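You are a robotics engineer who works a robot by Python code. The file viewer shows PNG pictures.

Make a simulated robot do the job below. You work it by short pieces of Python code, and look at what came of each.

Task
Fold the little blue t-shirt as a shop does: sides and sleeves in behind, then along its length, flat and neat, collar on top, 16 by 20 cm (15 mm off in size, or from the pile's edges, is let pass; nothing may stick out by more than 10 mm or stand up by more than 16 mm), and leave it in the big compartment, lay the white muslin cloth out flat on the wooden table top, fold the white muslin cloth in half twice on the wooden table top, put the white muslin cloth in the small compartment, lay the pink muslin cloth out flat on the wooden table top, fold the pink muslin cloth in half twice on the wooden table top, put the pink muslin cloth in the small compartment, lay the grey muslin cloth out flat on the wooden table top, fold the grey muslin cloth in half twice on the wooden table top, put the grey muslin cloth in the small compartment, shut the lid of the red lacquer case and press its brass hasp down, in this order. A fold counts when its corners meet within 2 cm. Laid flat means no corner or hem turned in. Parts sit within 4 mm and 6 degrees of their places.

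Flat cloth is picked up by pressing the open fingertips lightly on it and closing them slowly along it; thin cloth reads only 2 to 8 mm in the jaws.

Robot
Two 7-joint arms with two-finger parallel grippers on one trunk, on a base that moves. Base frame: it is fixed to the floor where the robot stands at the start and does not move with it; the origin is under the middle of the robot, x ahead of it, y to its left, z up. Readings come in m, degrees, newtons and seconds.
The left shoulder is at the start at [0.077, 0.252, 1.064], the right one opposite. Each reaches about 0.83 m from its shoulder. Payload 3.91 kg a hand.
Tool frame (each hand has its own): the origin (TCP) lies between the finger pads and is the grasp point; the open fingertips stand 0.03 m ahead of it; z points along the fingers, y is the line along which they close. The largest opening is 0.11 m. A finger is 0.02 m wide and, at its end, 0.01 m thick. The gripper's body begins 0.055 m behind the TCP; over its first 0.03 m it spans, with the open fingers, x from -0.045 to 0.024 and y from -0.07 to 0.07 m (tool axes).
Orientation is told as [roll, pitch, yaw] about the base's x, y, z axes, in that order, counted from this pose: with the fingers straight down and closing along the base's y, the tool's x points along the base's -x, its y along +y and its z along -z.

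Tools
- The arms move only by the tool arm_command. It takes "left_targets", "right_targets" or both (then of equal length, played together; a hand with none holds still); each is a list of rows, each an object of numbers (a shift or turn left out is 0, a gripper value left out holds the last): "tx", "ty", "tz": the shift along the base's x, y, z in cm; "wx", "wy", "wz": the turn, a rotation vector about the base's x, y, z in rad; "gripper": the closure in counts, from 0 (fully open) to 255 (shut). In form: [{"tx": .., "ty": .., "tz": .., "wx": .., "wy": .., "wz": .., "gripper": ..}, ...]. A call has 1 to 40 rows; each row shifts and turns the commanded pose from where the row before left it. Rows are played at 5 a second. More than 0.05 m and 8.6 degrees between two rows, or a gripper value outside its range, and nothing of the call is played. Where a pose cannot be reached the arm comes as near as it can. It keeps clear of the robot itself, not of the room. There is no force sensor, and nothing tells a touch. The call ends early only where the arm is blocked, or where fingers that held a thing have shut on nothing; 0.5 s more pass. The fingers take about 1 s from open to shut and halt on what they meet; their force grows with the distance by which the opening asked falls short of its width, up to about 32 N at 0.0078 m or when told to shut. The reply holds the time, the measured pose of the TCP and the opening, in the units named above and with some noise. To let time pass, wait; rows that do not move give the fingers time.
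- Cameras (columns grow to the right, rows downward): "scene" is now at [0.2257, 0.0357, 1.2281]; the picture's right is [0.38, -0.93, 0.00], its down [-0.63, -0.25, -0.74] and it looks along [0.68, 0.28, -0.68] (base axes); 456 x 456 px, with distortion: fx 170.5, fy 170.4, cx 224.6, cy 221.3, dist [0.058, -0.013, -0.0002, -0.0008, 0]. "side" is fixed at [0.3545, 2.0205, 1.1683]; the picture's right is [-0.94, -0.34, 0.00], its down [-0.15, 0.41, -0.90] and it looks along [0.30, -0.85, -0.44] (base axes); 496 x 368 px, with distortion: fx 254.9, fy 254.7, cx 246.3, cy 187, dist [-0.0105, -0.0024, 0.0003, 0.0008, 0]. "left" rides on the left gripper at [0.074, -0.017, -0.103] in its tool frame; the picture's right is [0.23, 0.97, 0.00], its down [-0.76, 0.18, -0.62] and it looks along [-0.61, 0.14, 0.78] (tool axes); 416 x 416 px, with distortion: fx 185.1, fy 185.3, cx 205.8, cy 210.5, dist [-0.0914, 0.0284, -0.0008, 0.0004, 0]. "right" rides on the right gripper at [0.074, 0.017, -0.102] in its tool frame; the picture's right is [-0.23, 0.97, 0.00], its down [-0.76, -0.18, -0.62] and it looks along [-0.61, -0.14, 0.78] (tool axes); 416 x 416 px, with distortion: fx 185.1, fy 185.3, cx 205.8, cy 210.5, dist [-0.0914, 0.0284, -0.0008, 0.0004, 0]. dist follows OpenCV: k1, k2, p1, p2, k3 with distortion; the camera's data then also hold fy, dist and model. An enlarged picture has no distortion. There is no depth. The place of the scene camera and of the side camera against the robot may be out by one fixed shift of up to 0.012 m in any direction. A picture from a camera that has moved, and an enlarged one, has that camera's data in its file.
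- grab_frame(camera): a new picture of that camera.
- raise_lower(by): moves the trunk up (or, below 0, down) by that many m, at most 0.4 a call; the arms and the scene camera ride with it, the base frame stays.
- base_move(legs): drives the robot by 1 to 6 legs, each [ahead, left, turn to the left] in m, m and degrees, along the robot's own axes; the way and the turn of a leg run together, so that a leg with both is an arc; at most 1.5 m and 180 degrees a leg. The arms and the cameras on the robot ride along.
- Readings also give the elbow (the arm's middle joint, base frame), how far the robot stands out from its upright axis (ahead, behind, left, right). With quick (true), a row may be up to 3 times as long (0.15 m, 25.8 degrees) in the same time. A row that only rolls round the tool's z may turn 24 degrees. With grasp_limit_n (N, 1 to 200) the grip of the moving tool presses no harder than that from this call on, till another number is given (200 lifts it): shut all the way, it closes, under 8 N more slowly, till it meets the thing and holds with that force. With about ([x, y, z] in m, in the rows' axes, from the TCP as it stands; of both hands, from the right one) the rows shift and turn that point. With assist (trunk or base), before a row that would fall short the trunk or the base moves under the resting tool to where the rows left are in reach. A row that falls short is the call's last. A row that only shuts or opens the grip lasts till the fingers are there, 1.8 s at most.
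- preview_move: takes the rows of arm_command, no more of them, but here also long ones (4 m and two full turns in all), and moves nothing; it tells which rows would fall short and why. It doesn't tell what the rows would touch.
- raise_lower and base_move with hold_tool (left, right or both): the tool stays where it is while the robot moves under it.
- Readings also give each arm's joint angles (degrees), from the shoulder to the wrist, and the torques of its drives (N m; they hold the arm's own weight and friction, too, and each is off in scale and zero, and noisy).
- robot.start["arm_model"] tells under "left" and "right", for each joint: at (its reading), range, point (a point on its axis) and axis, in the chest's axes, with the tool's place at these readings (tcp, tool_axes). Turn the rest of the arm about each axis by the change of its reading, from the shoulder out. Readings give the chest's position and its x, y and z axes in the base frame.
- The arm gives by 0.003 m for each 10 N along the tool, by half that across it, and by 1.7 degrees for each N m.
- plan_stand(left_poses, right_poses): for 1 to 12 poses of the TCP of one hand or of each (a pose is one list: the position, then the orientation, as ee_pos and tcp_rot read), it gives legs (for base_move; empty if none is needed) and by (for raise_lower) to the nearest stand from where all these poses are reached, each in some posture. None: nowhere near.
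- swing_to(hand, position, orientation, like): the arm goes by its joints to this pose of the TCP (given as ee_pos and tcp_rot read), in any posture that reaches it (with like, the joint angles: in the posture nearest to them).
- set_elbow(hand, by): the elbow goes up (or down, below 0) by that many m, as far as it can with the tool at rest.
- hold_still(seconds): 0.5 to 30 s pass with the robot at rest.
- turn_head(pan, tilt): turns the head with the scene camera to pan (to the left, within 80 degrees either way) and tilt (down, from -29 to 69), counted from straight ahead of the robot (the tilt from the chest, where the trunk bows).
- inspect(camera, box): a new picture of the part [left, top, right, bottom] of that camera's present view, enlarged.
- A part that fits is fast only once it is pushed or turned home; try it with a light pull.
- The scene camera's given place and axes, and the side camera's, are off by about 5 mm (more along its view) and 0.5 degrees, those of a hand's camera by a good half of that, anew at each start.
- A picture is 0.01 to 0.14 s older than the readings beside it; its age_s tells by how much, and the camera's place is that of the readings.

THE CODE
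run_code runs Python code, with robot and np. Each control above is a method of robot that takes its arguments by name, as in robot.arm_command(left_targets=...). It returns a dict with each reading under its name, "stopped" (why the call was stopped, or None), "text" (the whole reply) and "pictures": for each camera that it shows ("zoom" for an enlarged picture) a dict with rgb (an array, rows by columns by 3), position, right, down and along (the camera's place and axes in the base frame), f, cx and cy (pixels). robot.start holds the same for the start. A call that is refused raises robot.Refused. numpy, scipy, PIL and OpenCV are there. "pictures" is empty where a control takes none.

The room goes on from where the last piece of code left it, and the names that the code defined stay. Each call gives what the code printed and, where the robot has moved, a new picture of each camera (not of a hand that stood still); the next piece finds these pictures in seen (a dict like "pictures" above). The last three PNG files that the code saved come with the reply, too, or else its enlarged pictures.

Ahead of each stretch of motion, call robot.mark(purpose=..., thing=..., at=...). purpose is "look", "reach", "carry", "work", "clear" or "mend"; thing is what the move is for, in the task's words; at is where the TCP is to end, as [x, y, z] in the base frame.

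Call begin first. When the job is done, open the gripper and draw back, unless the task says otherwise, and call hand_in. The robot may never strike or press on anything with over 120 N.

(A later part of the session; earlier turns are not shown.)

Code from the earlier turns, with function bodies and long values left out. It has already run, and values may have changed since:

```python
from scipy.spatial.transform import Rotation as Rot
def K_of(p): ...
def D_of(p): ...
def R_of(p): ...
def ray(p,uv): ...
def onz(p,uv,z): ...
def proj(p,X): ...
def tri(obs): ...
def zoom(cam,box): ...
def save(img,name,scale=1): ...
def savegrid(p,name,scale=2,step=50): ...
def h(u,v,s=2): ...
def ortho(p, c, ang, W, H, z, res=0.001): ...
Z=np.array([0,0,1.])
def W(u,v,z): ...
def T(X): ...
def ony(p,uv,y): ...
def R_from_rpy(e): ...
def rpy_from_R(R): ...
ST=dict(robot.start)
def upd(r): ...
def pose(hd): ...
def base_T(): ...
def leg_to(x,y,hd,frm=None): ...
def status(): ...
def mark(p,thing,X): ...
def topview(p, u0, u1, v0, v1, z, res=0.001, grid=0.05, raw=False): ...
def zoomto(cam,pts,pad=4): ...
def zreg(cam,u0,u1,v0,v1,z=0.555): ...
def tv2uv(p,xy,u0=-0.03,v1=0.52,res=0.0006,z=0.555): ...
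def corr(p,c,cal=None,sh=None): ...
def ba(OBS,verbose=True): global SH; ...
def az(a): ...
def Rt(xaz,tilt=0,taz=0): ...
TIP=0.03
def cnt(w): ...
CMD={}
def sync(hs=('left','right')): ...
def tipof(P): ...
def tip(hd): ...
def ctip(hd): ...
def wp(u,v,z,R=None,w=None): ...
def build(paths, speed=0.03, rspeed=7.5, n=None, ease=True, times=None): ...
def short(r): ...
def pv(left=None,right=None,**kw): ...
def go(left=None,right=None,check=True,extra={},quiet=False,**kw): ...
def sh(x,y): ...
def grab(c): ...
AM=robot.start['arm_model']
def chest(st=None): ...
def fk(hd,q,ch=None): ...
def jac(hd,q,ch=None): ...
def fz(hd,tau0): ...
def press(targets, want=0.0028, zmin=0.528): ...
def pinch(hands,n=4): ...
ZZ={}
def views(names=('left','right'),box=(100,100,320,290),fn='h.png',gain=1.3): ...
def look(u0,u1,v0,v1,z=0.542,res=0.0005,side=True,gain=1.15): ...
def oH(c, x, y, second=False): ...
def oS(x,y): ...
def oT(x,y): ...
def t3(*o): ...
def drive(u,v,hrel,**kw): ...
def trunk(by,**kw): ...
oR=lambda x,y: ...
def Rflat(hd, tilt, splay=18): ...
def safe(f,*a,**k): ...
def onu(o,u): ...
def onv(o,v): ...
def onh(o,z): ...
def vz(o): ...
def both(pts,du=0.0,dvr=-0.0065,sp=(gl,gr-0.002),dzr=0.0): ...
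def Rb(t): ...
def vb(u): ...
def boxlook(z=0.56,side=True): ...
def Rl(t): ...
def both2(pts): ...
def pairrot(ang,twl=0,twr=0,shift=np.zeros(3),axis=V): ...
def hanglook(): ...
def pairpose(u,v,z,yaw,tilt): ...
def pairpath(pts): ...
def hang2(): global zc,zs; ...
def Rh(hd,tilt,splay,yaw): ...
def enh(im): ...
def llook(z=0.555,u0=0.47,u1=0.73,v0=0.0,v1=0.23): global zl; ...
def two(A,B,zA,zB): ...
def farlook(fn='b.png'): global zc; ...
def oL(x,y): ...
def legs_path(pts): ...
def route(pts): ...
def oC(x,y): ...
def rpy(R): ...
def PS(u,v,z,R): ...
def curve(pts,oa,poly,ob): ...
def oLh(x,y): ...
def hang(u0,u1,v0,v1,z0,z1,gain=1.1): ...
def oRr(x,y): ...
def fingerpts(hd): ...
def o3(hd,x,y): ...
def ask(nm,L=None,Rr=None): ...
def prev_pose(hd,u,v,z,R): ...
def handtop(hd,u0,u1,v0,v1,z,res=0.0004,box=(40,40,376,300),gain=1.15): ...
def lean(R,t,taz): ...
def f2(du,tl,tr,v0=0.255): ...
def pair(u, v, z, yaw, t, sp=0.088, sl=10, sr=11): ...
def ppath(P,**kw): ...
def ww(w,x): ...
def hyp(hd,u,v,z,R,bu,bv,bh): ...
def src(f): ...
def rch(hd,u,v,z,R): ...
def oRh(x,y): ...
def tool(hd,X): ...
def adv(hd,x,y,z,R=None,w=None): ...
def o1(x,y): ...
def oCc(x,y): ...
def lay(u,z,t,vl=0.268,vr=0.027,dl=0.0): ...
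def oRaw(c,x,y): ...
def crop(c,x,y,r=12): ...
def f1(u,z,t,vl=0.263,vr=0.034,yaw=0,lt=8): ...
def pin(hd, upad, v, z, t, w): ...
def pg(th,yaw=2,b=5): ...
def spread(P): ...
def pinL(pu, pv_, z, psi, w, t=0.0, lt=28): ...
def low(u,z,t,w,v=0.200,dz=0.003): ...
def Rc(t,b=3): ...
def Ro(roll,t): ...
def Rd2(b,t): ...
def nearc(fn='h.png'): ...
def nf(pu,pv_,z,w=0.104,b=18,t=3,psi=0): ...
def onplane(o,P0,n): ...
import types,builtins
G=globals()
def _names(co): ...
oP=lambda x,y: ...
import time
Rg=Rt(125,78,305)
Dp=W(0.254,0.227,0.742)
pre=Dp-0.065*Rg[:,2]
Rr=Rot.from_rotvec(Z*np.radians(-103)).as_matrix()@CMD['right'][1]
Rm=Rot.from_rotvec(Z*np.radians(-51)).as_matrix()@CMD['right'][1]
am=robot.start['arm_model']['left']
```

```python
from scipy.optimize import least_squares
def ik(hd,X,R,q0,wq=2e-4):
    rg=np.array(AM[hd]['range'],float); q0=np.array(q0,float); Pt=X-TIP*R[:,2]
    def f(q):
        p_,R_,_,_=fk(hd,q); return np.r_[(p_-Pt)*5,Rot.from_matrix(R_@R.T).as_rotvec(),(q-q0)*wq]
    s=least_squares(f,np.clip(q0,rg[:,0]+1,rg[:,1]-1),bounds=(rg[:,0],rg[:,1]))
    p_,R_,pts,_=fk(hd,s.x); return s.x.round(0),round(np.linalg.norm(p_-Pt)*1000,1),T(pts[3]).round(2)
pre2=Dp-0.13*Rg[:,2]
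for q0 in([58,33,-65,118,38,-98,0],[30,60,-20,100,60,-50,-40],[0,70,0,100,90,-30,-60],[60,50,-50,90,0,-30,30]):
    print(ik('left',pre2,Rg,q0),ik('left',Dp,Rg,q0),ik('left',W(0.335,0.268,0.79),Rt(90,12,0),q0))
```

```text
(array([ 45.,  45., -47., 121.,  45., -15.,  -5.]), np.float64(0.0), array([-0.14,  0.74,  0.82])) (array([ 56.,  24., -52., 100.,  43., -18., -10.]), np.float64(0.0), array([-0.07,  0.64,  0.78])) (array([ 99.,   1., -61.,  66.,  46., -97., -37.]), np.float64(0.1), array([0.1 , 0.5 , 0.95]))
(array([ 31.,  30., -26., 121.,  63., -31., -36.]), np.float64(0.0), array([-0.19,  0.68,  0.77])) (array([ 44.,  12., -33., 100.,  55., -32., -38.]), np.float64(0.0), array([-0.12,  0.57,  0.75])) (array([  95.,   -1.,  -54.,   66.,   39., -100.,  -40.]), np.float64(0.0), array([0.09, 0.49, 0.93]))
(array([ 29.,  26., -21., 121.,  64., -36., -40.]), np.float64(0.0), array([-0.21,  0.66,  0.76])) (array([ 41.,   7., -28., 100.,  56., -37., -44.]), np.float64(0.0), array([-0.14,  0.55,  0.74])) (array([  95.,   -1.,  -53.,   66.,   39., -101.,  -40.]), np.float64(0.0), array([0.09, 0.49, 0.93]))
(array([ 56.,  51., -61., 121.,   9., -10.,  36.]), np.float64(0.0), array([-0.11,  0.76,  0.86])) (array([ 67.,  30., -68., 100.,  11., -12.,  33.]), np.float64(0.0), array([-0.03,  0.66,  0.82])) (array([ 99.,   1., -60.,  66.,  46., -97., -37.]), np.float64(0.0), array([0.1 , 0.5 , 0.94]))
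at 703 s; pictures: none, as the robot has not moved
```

```python
qa=np.array(ST['left_joint angles']); qb=ik('left',pre2,Rg,[45,45,-47,121,45,-15,-5])[0]
for s in np.linspace(0,1,7):
    p_,R_,pts,_=fk('left',qa+(qb-qa)*s); print(T(p_+TIP*R_[:,2]).round(3),T(pts[3]).round(2))
```

```text
[0.174 0.569 0.82 ] [-0.18  0.85  1.05]
[0.163 0.606 0.788] [-0.22  0.85  1.03]
[0.156 0.61  0.756] [-0.24  0.85  0.99]
[0.158 0.579 0.731] [-0.25  0.83  0.94]
[0.169 0.514 0.721] [-0.23  0.81  0.89]
[0.18  0.426 0.734] [-0.19  0.78  0.85]
[0.177 0.325 0.77 ] [-0.14  0.74  0.82]
at 703 s; pictures: none, as the robot has not moved
```

```python
r=upd(robot.swing_to(hand='left',position=[float(x) for x in pre2-TIP*Rg[:,2]],orientation=[float(x) for x in rpy_from_R(Rg)],like=[float(x) for x in qb])); sync(); print(r['stopped'])
go(left=[(Dp-0.10*Rg[:,2],Rg,0.035),(Dp-0.07*Rg[:,2],Rg,0.035)],right=[wp(0.262,0.16,0.935,Rm),wp(0.27,0.16,0.935,Rr)],speed=0.03,rspeed=7)
status(); time.sleep(2.0)
hang(0.17,0.33,0.14,0.34,0.66,0.85)
views(('left',),box=(110,80,310,270),gain=1.2)
```

```text
None
left tip [0.2137 0.2831 0.7569] err mm [-0.9937  0.0536  0.3065] w 0.0346 rot err 0.23 rows 17
right tip [0.2698 0.1597 0.9352] err mm [-0.1858 -0.3219  0.1807] w 0.0018 rot err 0.1 rows 17
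t 711.2 stopped None base [ -0.2934   0.2719 -90.2   ] chest [-0.234   0.2707  1.0718] travel [-0.325, 0.189]
left [0.197  0.3072 0.7632] w 0.0346 q [50.6, 35.4, -49.6, 112.6, 42.1, -17.9, -5.5] elbow [-0.1077  0.6962  0.7969]
right [0.2677 0.1602 0.9651] w 0.0018 q [125.5, 24.1, -78.6, 87.8, 88.3, -101.9, 74.0] elbow [ 0.0953 -0.0925  1.085 ]
at 712 s; pictures: scene, right, left, side, b.png, a.png, h.png
```

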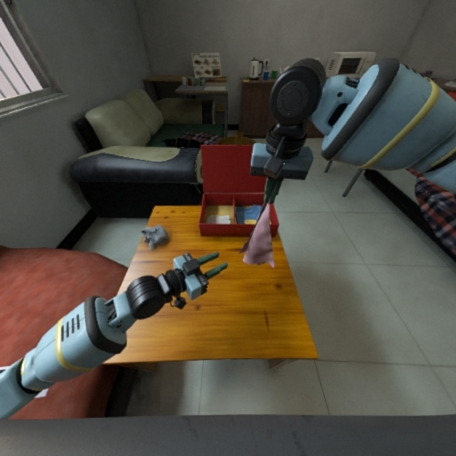

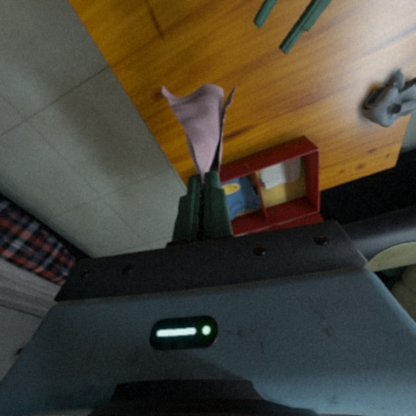

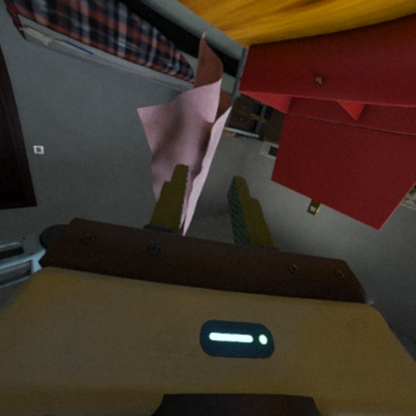

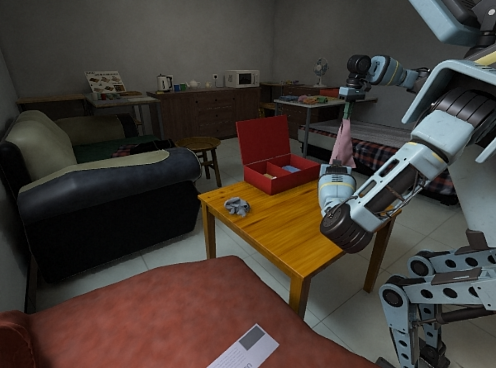

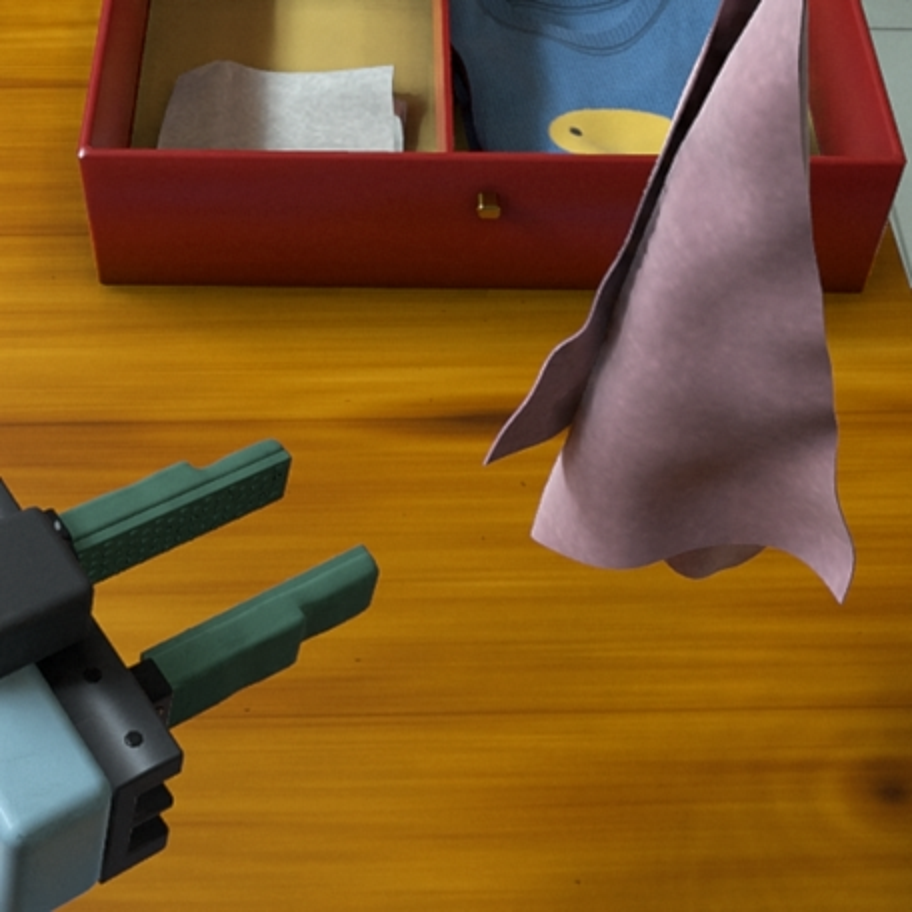

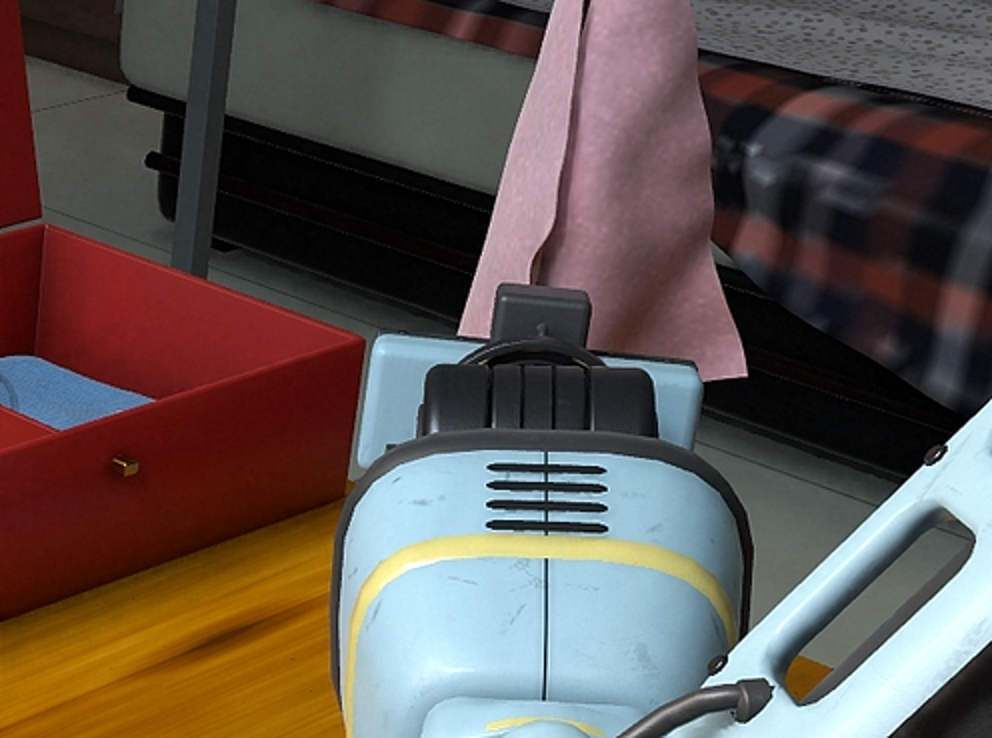

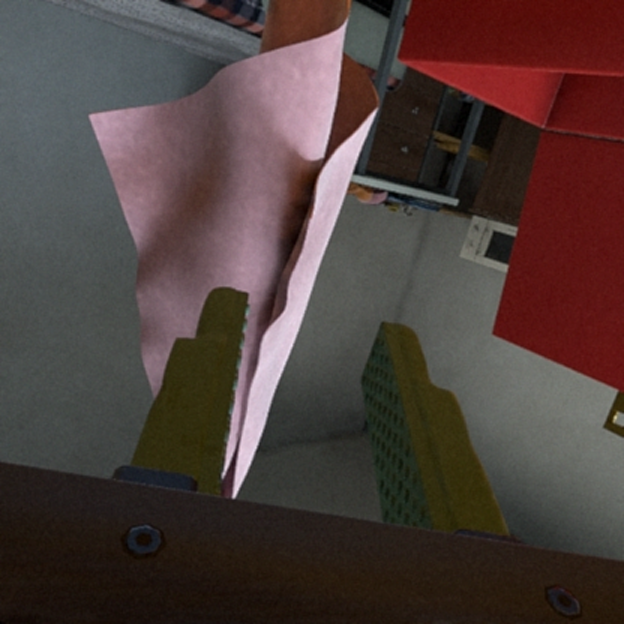

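```python
for q in((316,178),(312,205),(322,165)):
    X,e=t3(oC(484,465),oH('left',*q)); print(q,X.round(4),e,tool('left',X))
oLf=lambda x,y:oH('left',x,y)
def curveT(hd,pts,oa,poly,ob):
    poly=np.array(poly,float); s=np.linspace(0,len(poly)-1,150); P_=np.c_[np.interp(s,np.arange(len(poly)),poly[:,0]),np.interp(s,np.arange(len(poly)),poly[:,1])]
    for p_ in pts:
        r_=[t3(oa(*p_),ob(*q)) for q in P_]; i=np.argmin([e[1][0] for e in r_]); print(p_,P_[i].round(),r_[i][0].round(4),r_[i][1],tool(hd,r_[i][0]))
print('upper'); curveT('left',[(505,425),(535,385),(555,348)],oC,[(316,178),(305,235),(288,275),(272,322),(260,345),(240,440)],oLf)
print('lower'); curveT('left',[(520,452),(550,438),(570,425)],oC,[(316,178),(335,150),(360,125),(378,108)],oLf)
a_=ZZ['scene']['rgb'].astype(float); hang(0.17,0.33,0.14,0.34,0.66,0.85); print('change',np.abs(a_-ZZ['scene']['rgb']).mean(), ST['t'])
```

```text
(316, 178) [0.2518 0.2267 0.7196] [2.5 2.5] [ 0.022  -0.001   0.0744]
(312, 205) [0.2486 0.2287 0.7276] [0.4 0.4] [ 0.015  -0.0026  0.0693]
(322, 165) [0.2543 0.2261 0.7153] [3. 3.] [0.0259 0.0006 0.0772]
upper
(505, 425) [295. 258.] [0.2504 0.2232 0.7477] [0. 0.] [-0.0058 -0.0043  0.0705]
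(535, 385) [283. 290.] [0.2548 0.2144 0.7626] [0. 0.] [-0.0225 -0.0056  0.0768]
(555, 348) [271. 325.] [0.2562 0.2094 0.7795] [0. 0.] [-0.04   -0.0074  0.0781]
lower
(520, 452) [349. 136.] [0.271  0.2138 0.7022] [0. 0.] [0.0345 0.0073 0.0992]
(550, 438) [319. 173.] [0.2669 0.2054 0.7171] [0.5 0.5] [ 0.0189 -0.0009  0.1005]
(570, 425) [316. 178.] [0.271  0.1987 0.719 ] [0.9 0.9] [ 0.0154 -0.0013  0.1078]
change 1.0729471247563354 711.2
at 712 s; pictures: b.png, a.png
```

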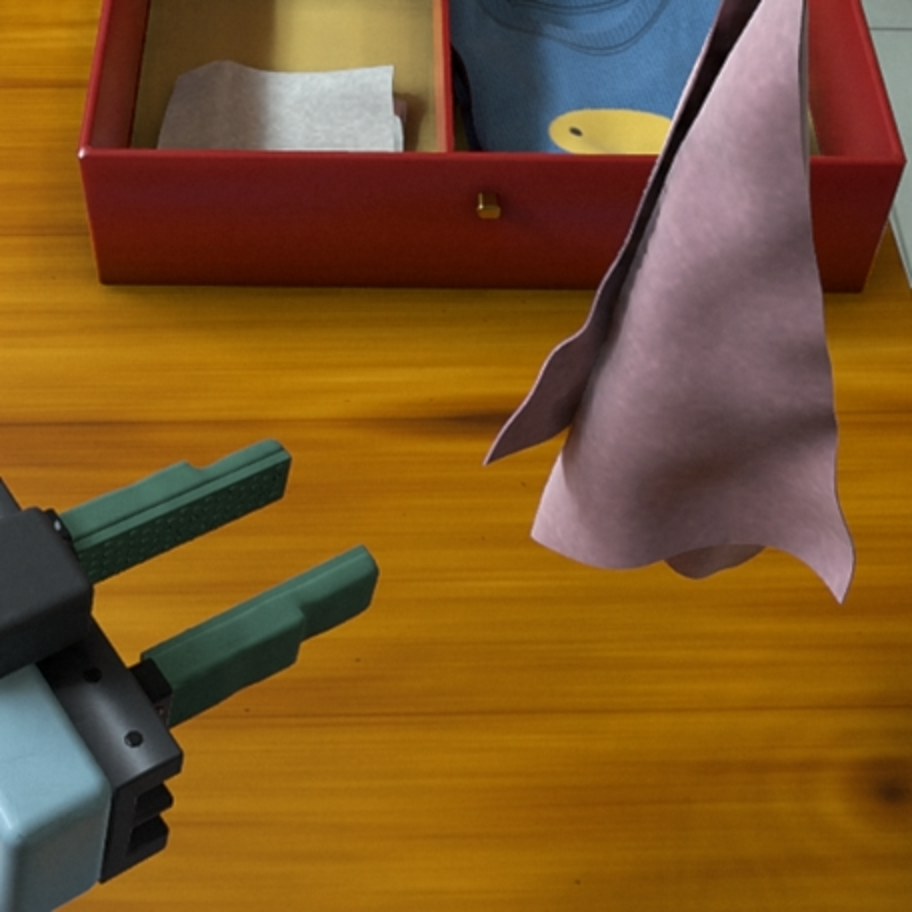

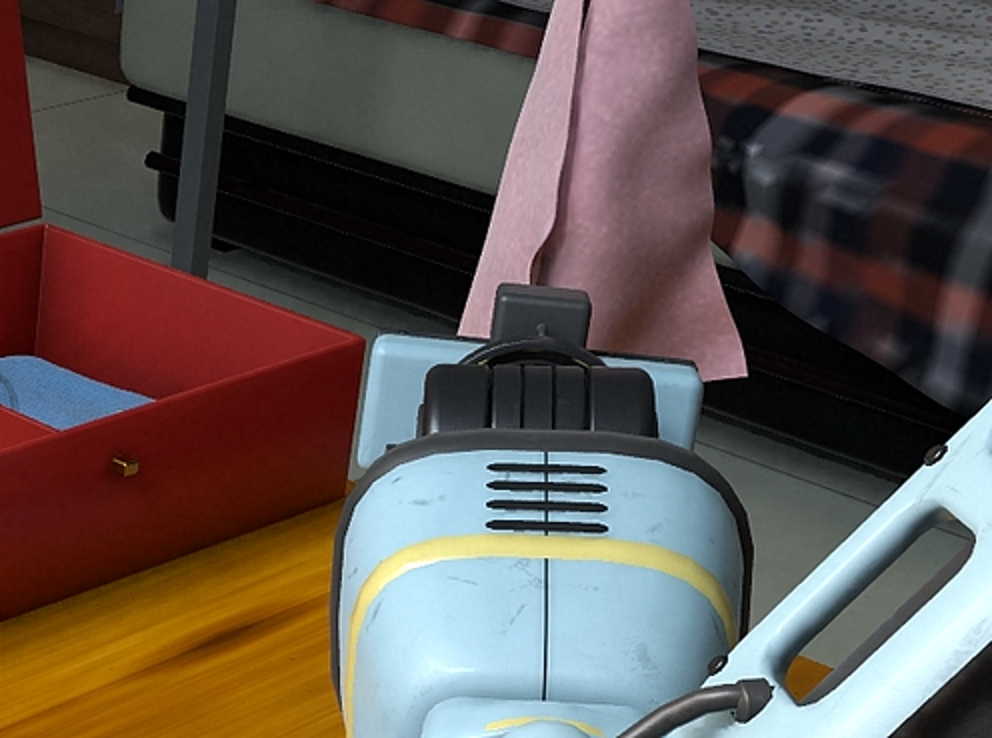

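```python
go(left=[adv('left',0.003,-0.003,0.089)],speed=0.022)
pinch(['left'],4)
hang(0.20,0.31,0.17,0.28,0.69,0.79)
views(('left',),box=(130,100,290,260),gain=1.2)
```

```text
left tip [0.2609 0.2104 0.7352] err mm [-0.9294 -0.1771  0.0962] w 0.0346 rot err 0.14 rows 6
left tip [0.261  0.2103 0.7353] err mm [-0.8754 -0.2612  0.1962] w 0.0018 rot err 0.14 rows 4
at 716 s; pictures: scene, left, side, b.png, a.png, h.png
```

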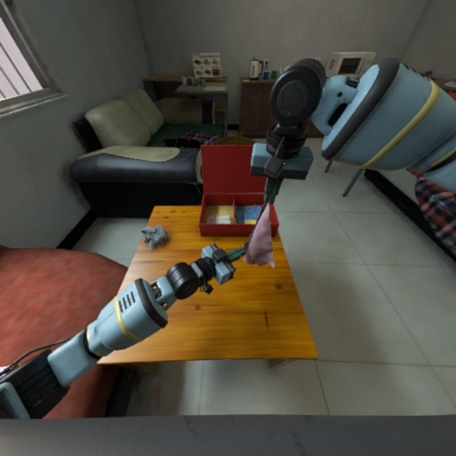

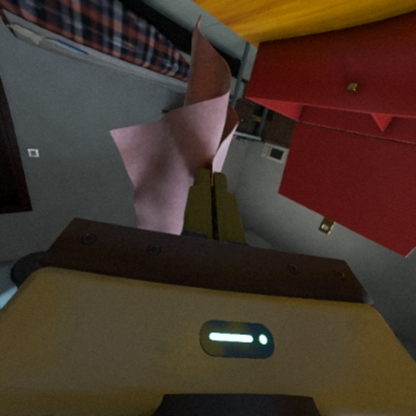

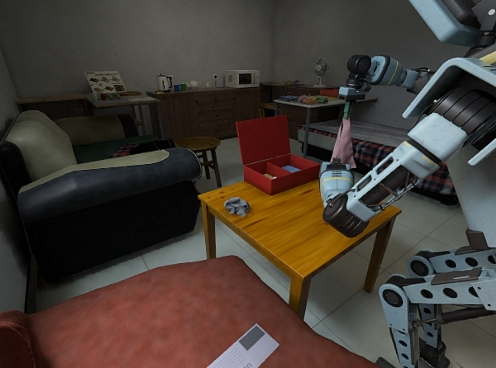

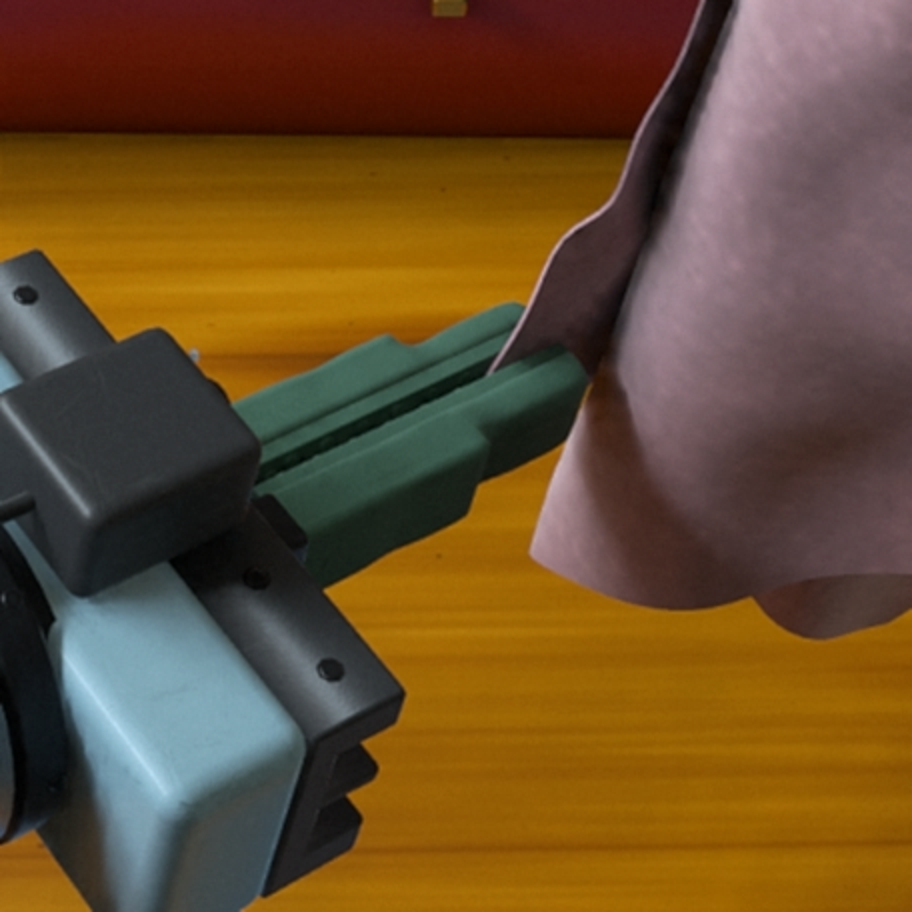

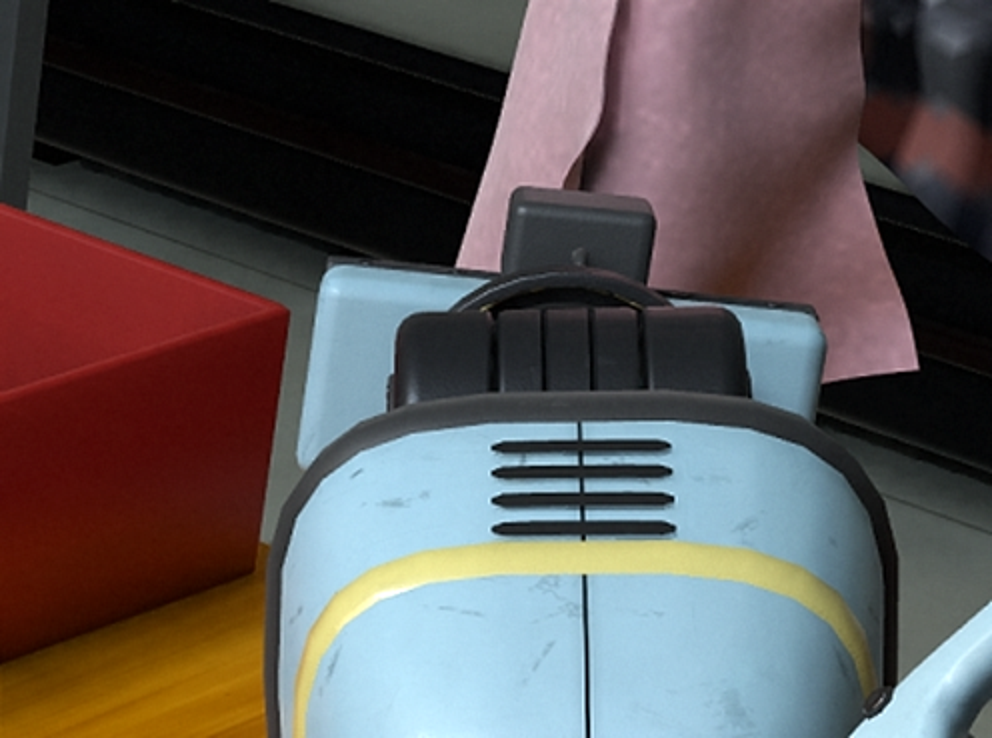

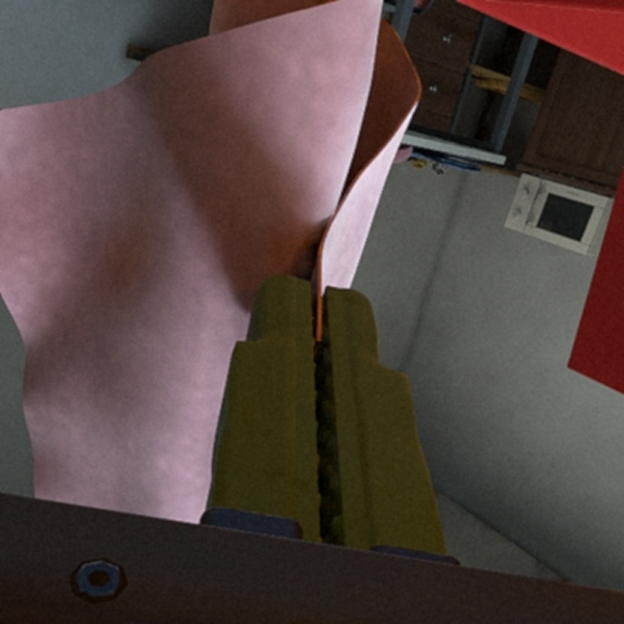

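```python
mark('work','pink muslin cloth',W(0.335,0.262,0.83))
go(left=[wp(0.29,0.255,0.785,Rt(108,45,288)),wp(0.335,0.262,0.833,lean(Rt(90,8,270),5,0))],right=[wp(0.30,0.088,0.885,Rt(220,4,40)),wp(0.33,0.037,0.83,lean(Rt(270,6,90),5,0))],speed=0.03,rspeed=7.5)
status()
hang(0.26,0.42,0.0,0.30,0.55,0.86)
```

```text
left tip [0.334  0.262  0.8328] err mm [-1.0179 -0.0499 -0.1976] w 0.0018 rot err 0.09 rows 16
right tip [0.3297 0.037  0.8301] err mm [-0.3389 -0.0438  0.0935] w 0.0018 rot err 0.27 rows 16
t 719.8 stopped None base [ -0.2934   0.2719 -90.2   ] chest [-0.2343  0.2709  1.0723] travel [-0.325, 0.189]
left [0.3314 0.2661 0.8624] w 0.0018 q [113.2, 5.7, -75.4, 62.3, 76.0, -88.3, -35.5] elbow [0.1151 0.5251 1.0161]
right [0.327  0.0337 0.8598] w 0.0018 q [115.2, 38.2, -80.9, 80.0, 85.1, -85.7, -49.3] elbow [ 0.0586 -0.1646  1.032 ]
at 720 s; pictures: scene, right, left, side, b.png, a.png
```

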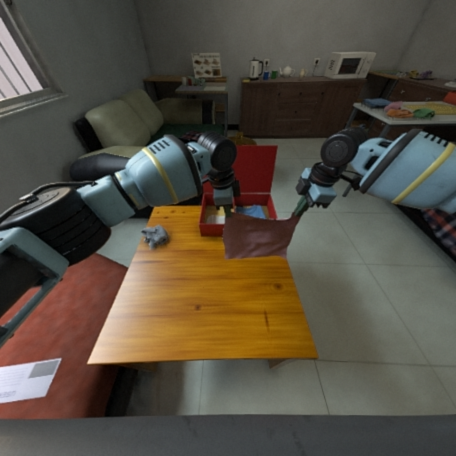

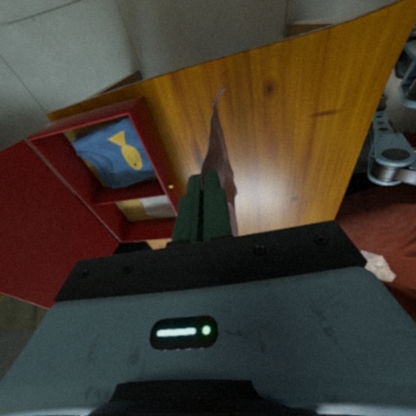

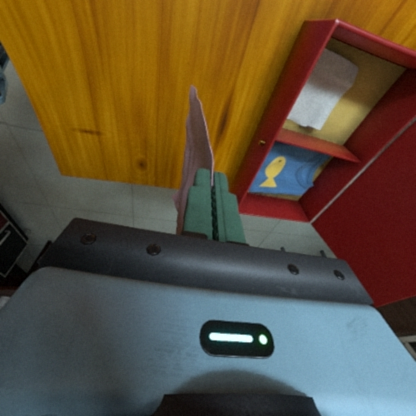

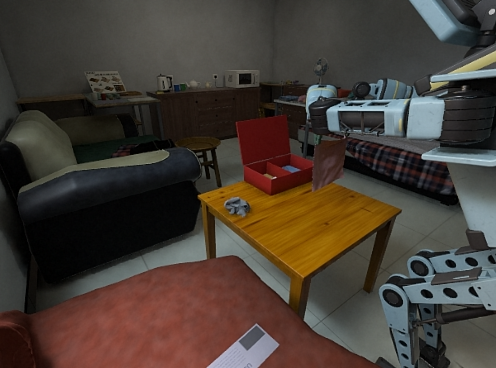

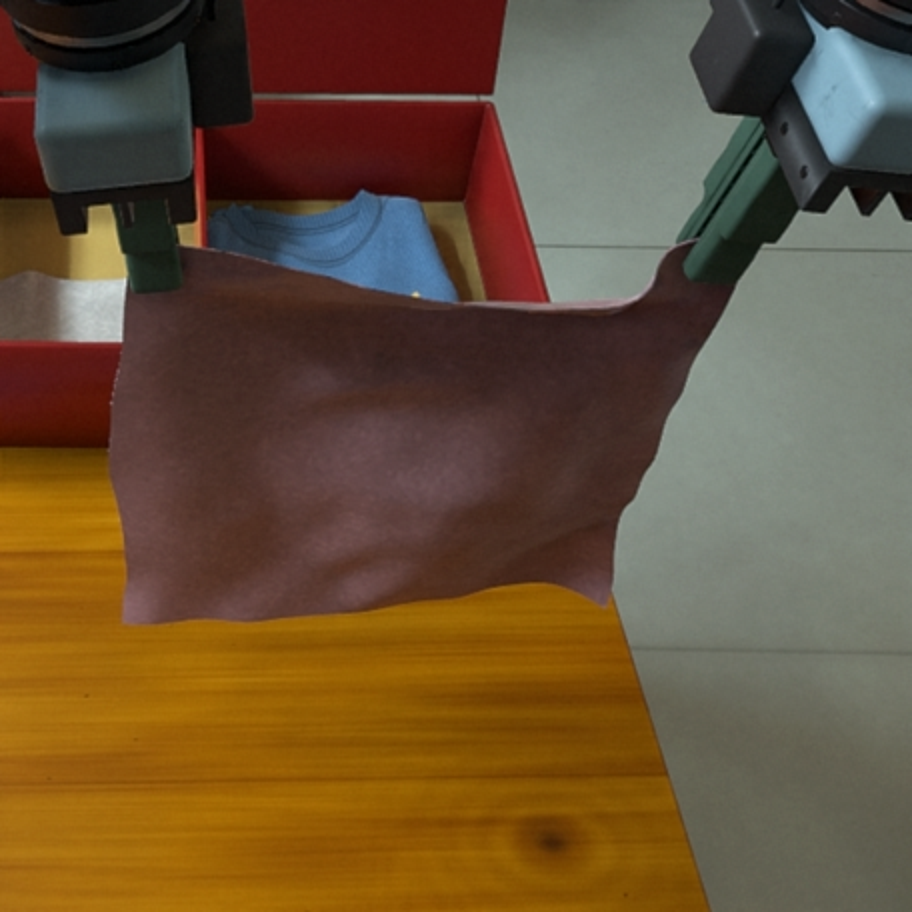

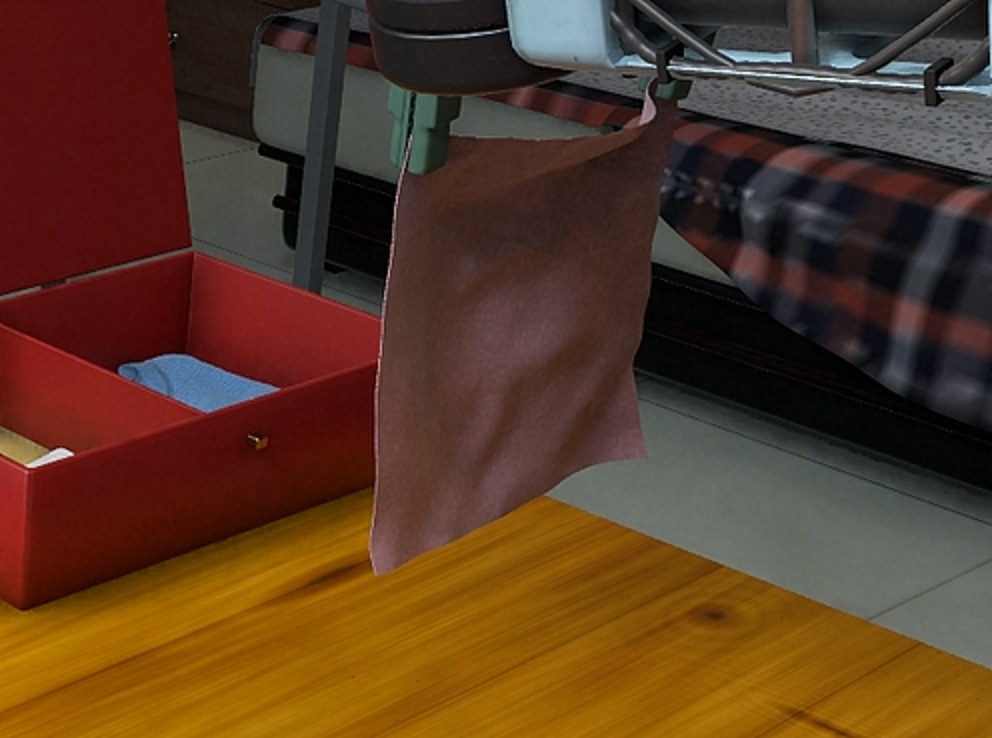

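```python
def lay2(u,z,t,vl=0.268,vr=0.031,ll=8,lr=14,dr=0.005):
    return wp(u,vl,z+0.003,lean(Rt(90,ll,270),t,0)),wp(u-dr,vr,z,lean(Rt(270,lr,90),t,0))
def both_go(ps,**kw): return go(left=[p_[0] for p_ in ps],right=[p_[1] for p_ in ps],**kw)
mark('work','pink muslin cloth',W(0.092,0.268,0.553))
both_go([lay2(0.34,0.79,12),lay2(0.328,0.768,15),lay2(0.29,0.738,20),lay2(0.20,0.655,28),lay2(0.135,0.596,35)],speed=0.022)
look(0.04,0.40,-0.03,0.33)
```

```text
left tip [0.1336 0.2678 0.5996] err mm [-1.4085 -0.2294  0.6337] w 0.0018 rot err 0.74 rows 17
right tip [0.1286 0.0326 0.5961] err mm [-1.4039  1.6017  0.1424] w 0.0018 rot err 0.67 rows 17
at 724 s; pictures: scene, right, left, side, b.png, a.png
```

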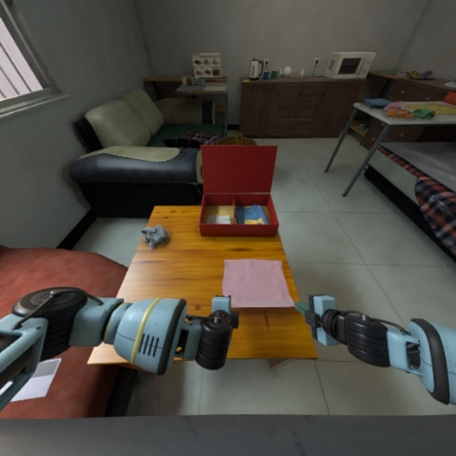

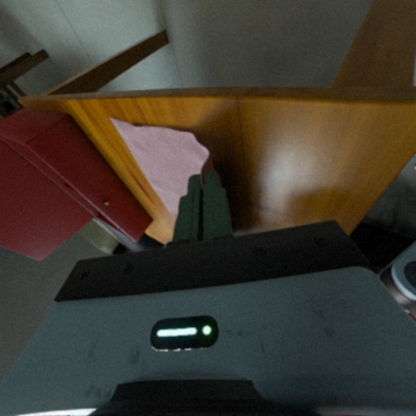

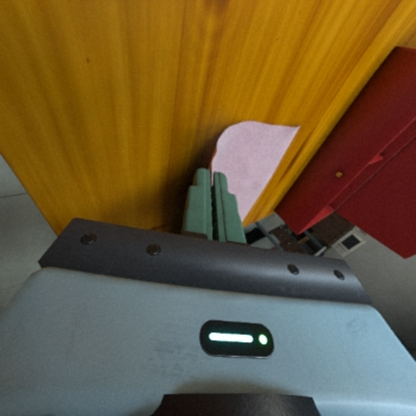

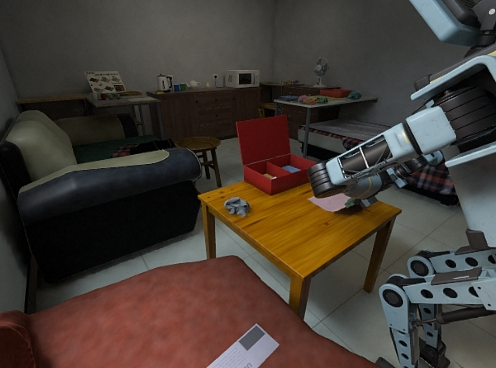

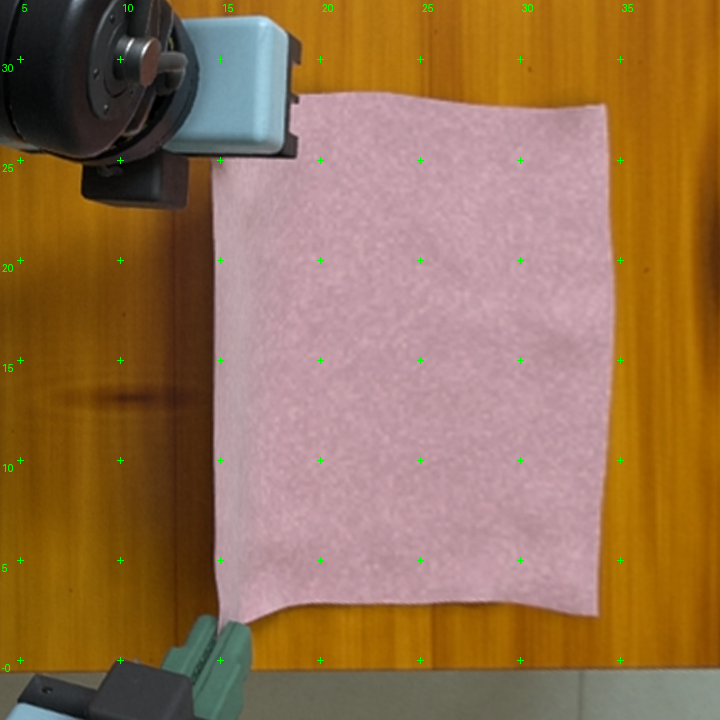

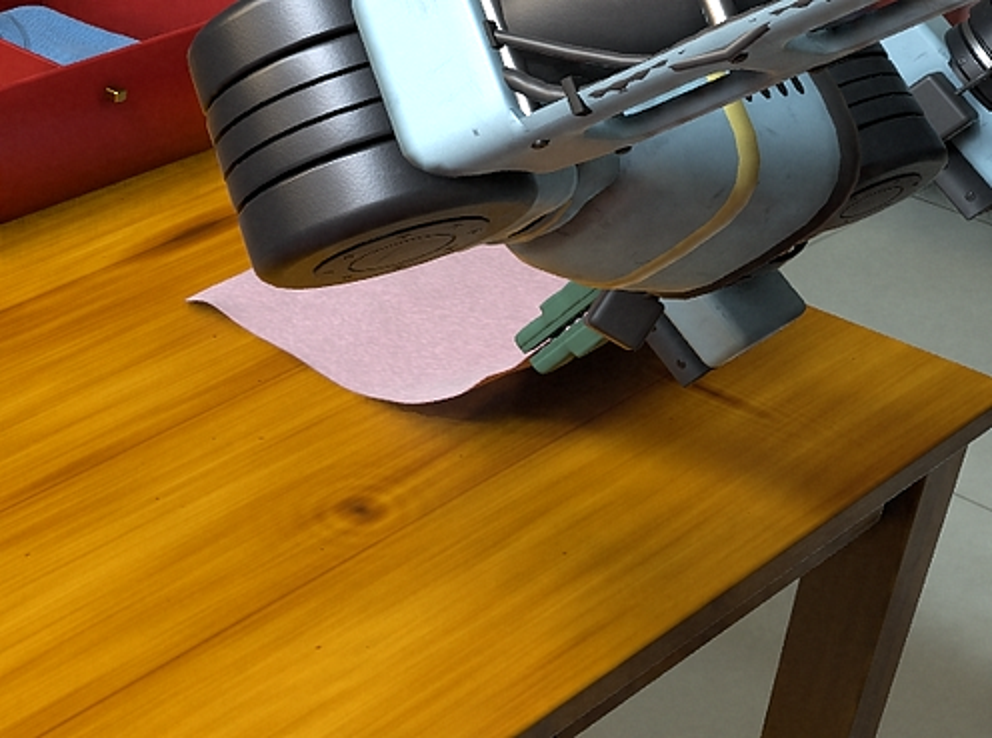

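```python
both_go([lay2(0.11,0.568,40,vr=0.034,lr=12),lay2(0.094,0.553,44,vr=0.034,lr=12)],speed=0.015)
mark('clear','pink muslin cloth',W(0.20,0.30,0.62))
go(left=[(None,None,0.016)],right=[(None,None,0.016)],n=2,ease=False)
go(left=[adv('left',0,0,-0.032),wp(0.10,0.30,0.63,lean(Rt(90,8,270),25,0),0.03),wp(0.19,0.325,0.62,Rt(90,8,270),0.05)],right=[adv('right',0,0,-0.032),wp(0.10,0.0,0.63,lean(Rt(270,6,90),25,0),0.03),wp(0.19,-0.01,0.62,Rt(270,2,90),0.05)],speed=0.028)
look(0.04,0.40,-0.03,0.33)
```

```text
left tip [0.0932 0.2674 0.5562] err mm [-0.8247 -0.6149  0.1703] w 0.0018 rot err 0.34 rows 6
right tip [0.0889 0.0343 0.5529] err mm [-0.1204  0.3202 -0.0615] w 0.0018 rot err 0.5 rows 6
left tip [0.0927 0.2681 0.5556] err mm [-1.3451  0.1184 -0.4476] w 0.0156 rot err 0.4 rows 2
right tip [0.0887 0.0335 0.5527] err mm [-0.2699 -0.5387 -0.2842] w 0.0156 rot err 0.07 rows 2
left tip [0.1894 0.3256 0.6199] err mm [-0.6493  0.569  -0.0932] w 0.0507 rot err 0.24 rows 9
right tip [ 0.19   -0.0098  0.6207] err mm [-0.0068  0.2359  0.7242] w 0.0507 rot err 0.32 rows 9
at 729 s; pictures: scene, right, left, side, b.png, a.png
```

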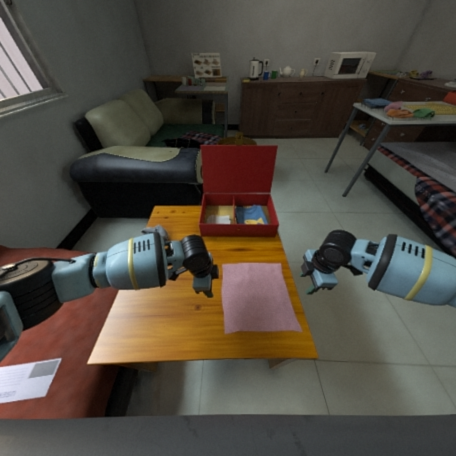

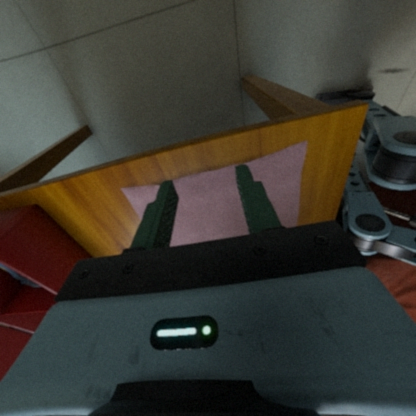

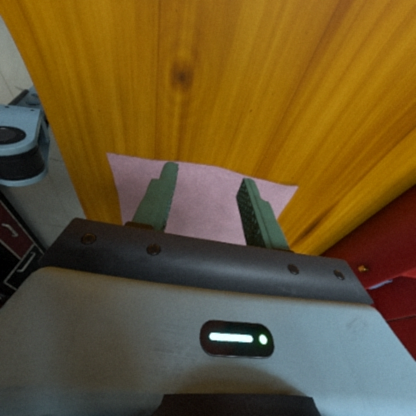

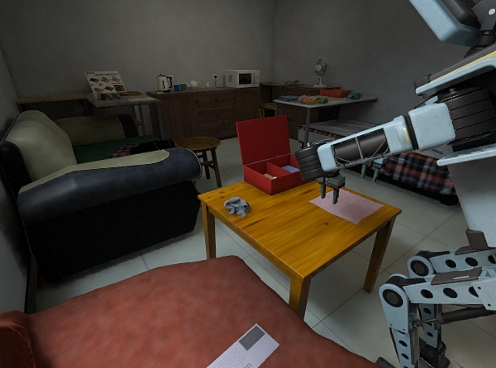

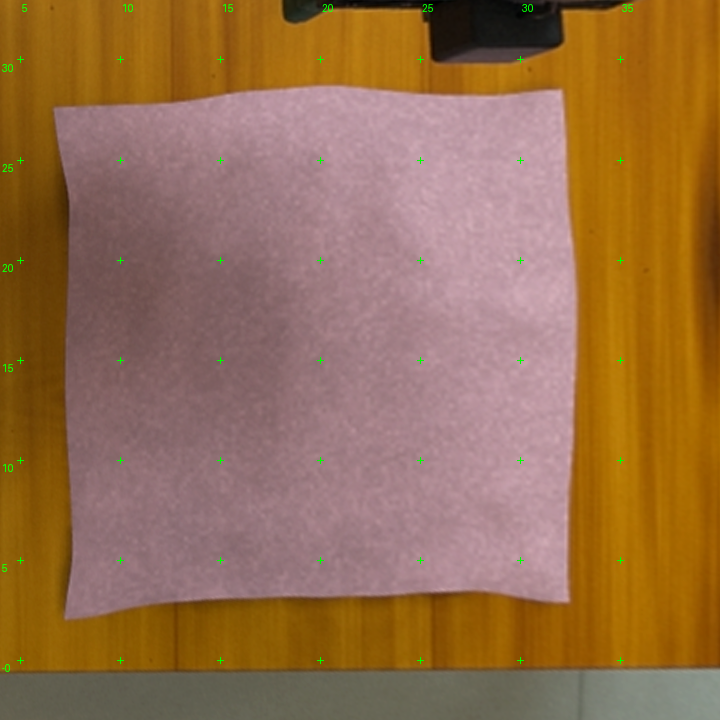

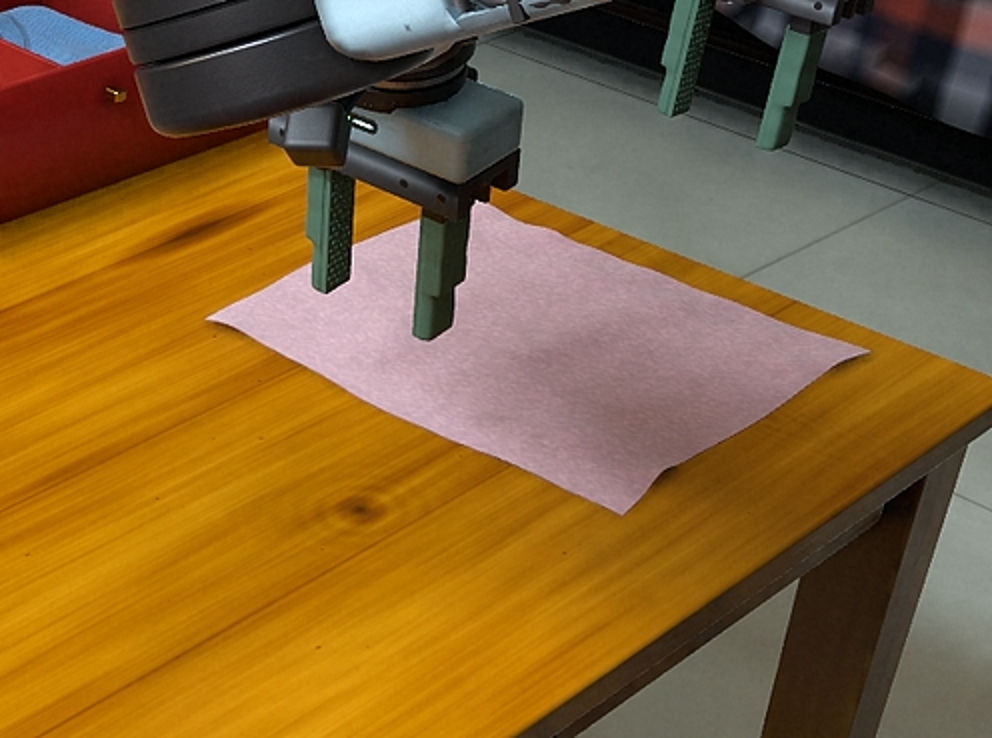

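```python
ZL=corr(zoom('left',(95,110,315,230)),'left'); ZR=corr(zoom('right',(105,110,325,230)),'right')
ZZ['left']=ZL; ZZ['right']=ZR
save(np.clip(topview(ZL,0.04,0.36,0.20,0.32,0.540,0.0003)*1.15,0,255),'a.png')
save(np.clip(topview(ZR,0.04,0.36,-0.02,0.10,0.535,0.0003)*1.3,0,255),'b.png')
save(np.clip(topview(ZZ['scene'],0.04,0.36,-0.02,0.32,0.537,0.0004)*1.15,0,255),'h.png')
```

```text
at 729 s; pictures: a.png, b.png, h.png
```

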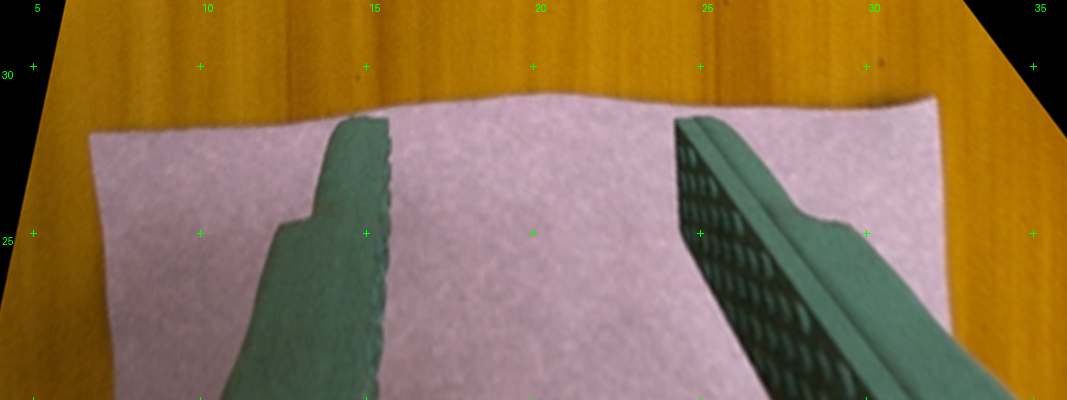

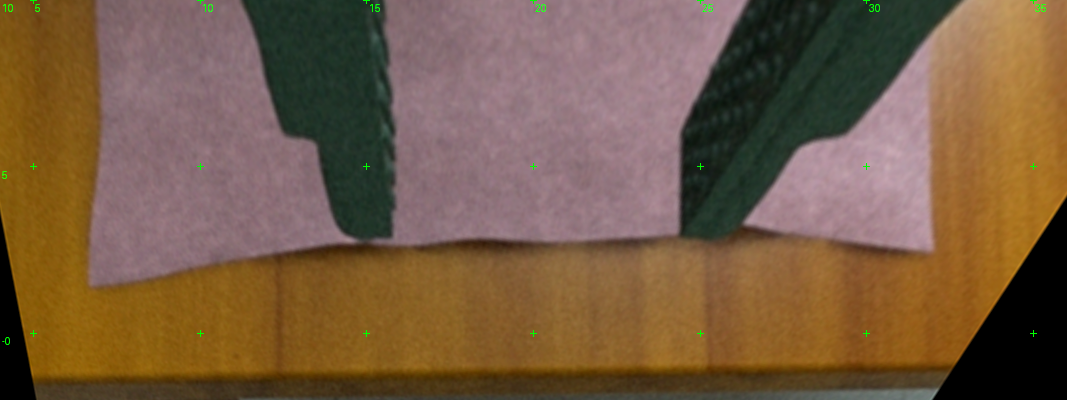

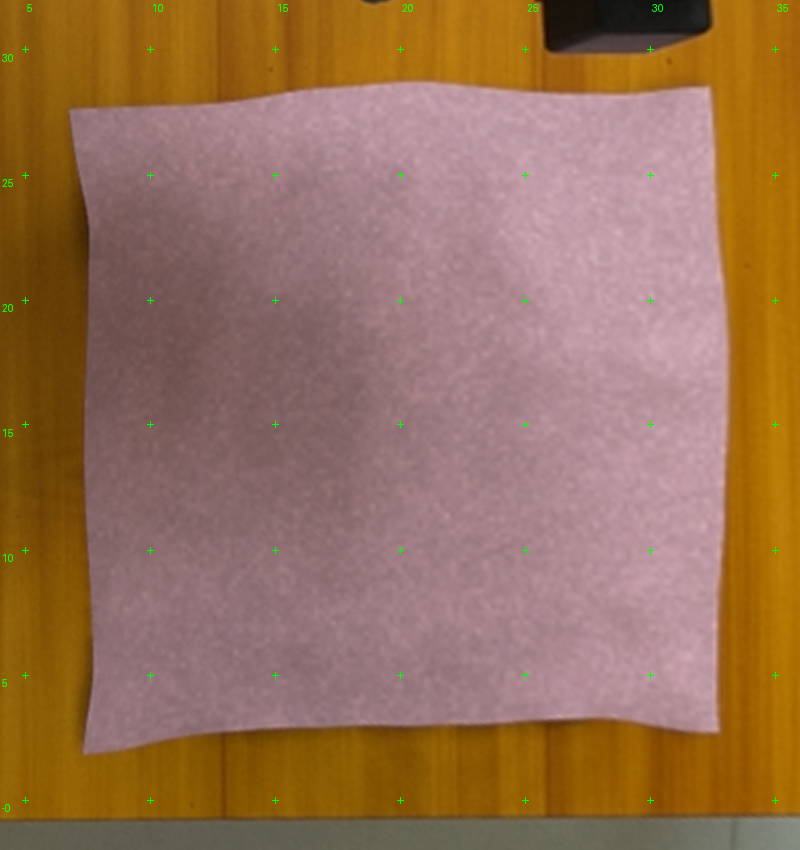

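```python
mark('reach','pink muslin cloth',W(0.194,0.275,0.541))
RL1=Rt(91.5,4,271.5); RR1=Rt(271.5,2,91.5)
go(left=[wp(0.194,0.283,0.58,RL1),wp(0.194,0.275,0.549)],right=[wp(0.1935,0.033,0.575,RR1),wp(0.1935,0.041,0.544)],speed=0.022)
ZL=corr(zoom('left',(0,100,416,260)),'left'); ZR=corr(zoom('right',(0,100,416,260)),'right')
save(np.clip(topview(ZL,0.04,0.36,0.22,0.32,0.540,0.0003)*1.15,0,255),'a.png')
save(np.clip(topview(ZR,0.04,0.36,-0.01,0.09,0.535,0.0003)*1.3,0,255),'b.png')
```

```text
left tip [0.1929 0.275  0.5488] err mm [-1.1433 -0.0357 -0.2232] w 0.0507 rot err 0.25 rows 6
right tip [0.1929 0.0408 0.5438] err mm [-0.5733 -0.1832 -0.1817] w 0.0507 rot err 0.22 rows 6
at 731 s; pictures: scene, right, left, side, a.png, b.png
```

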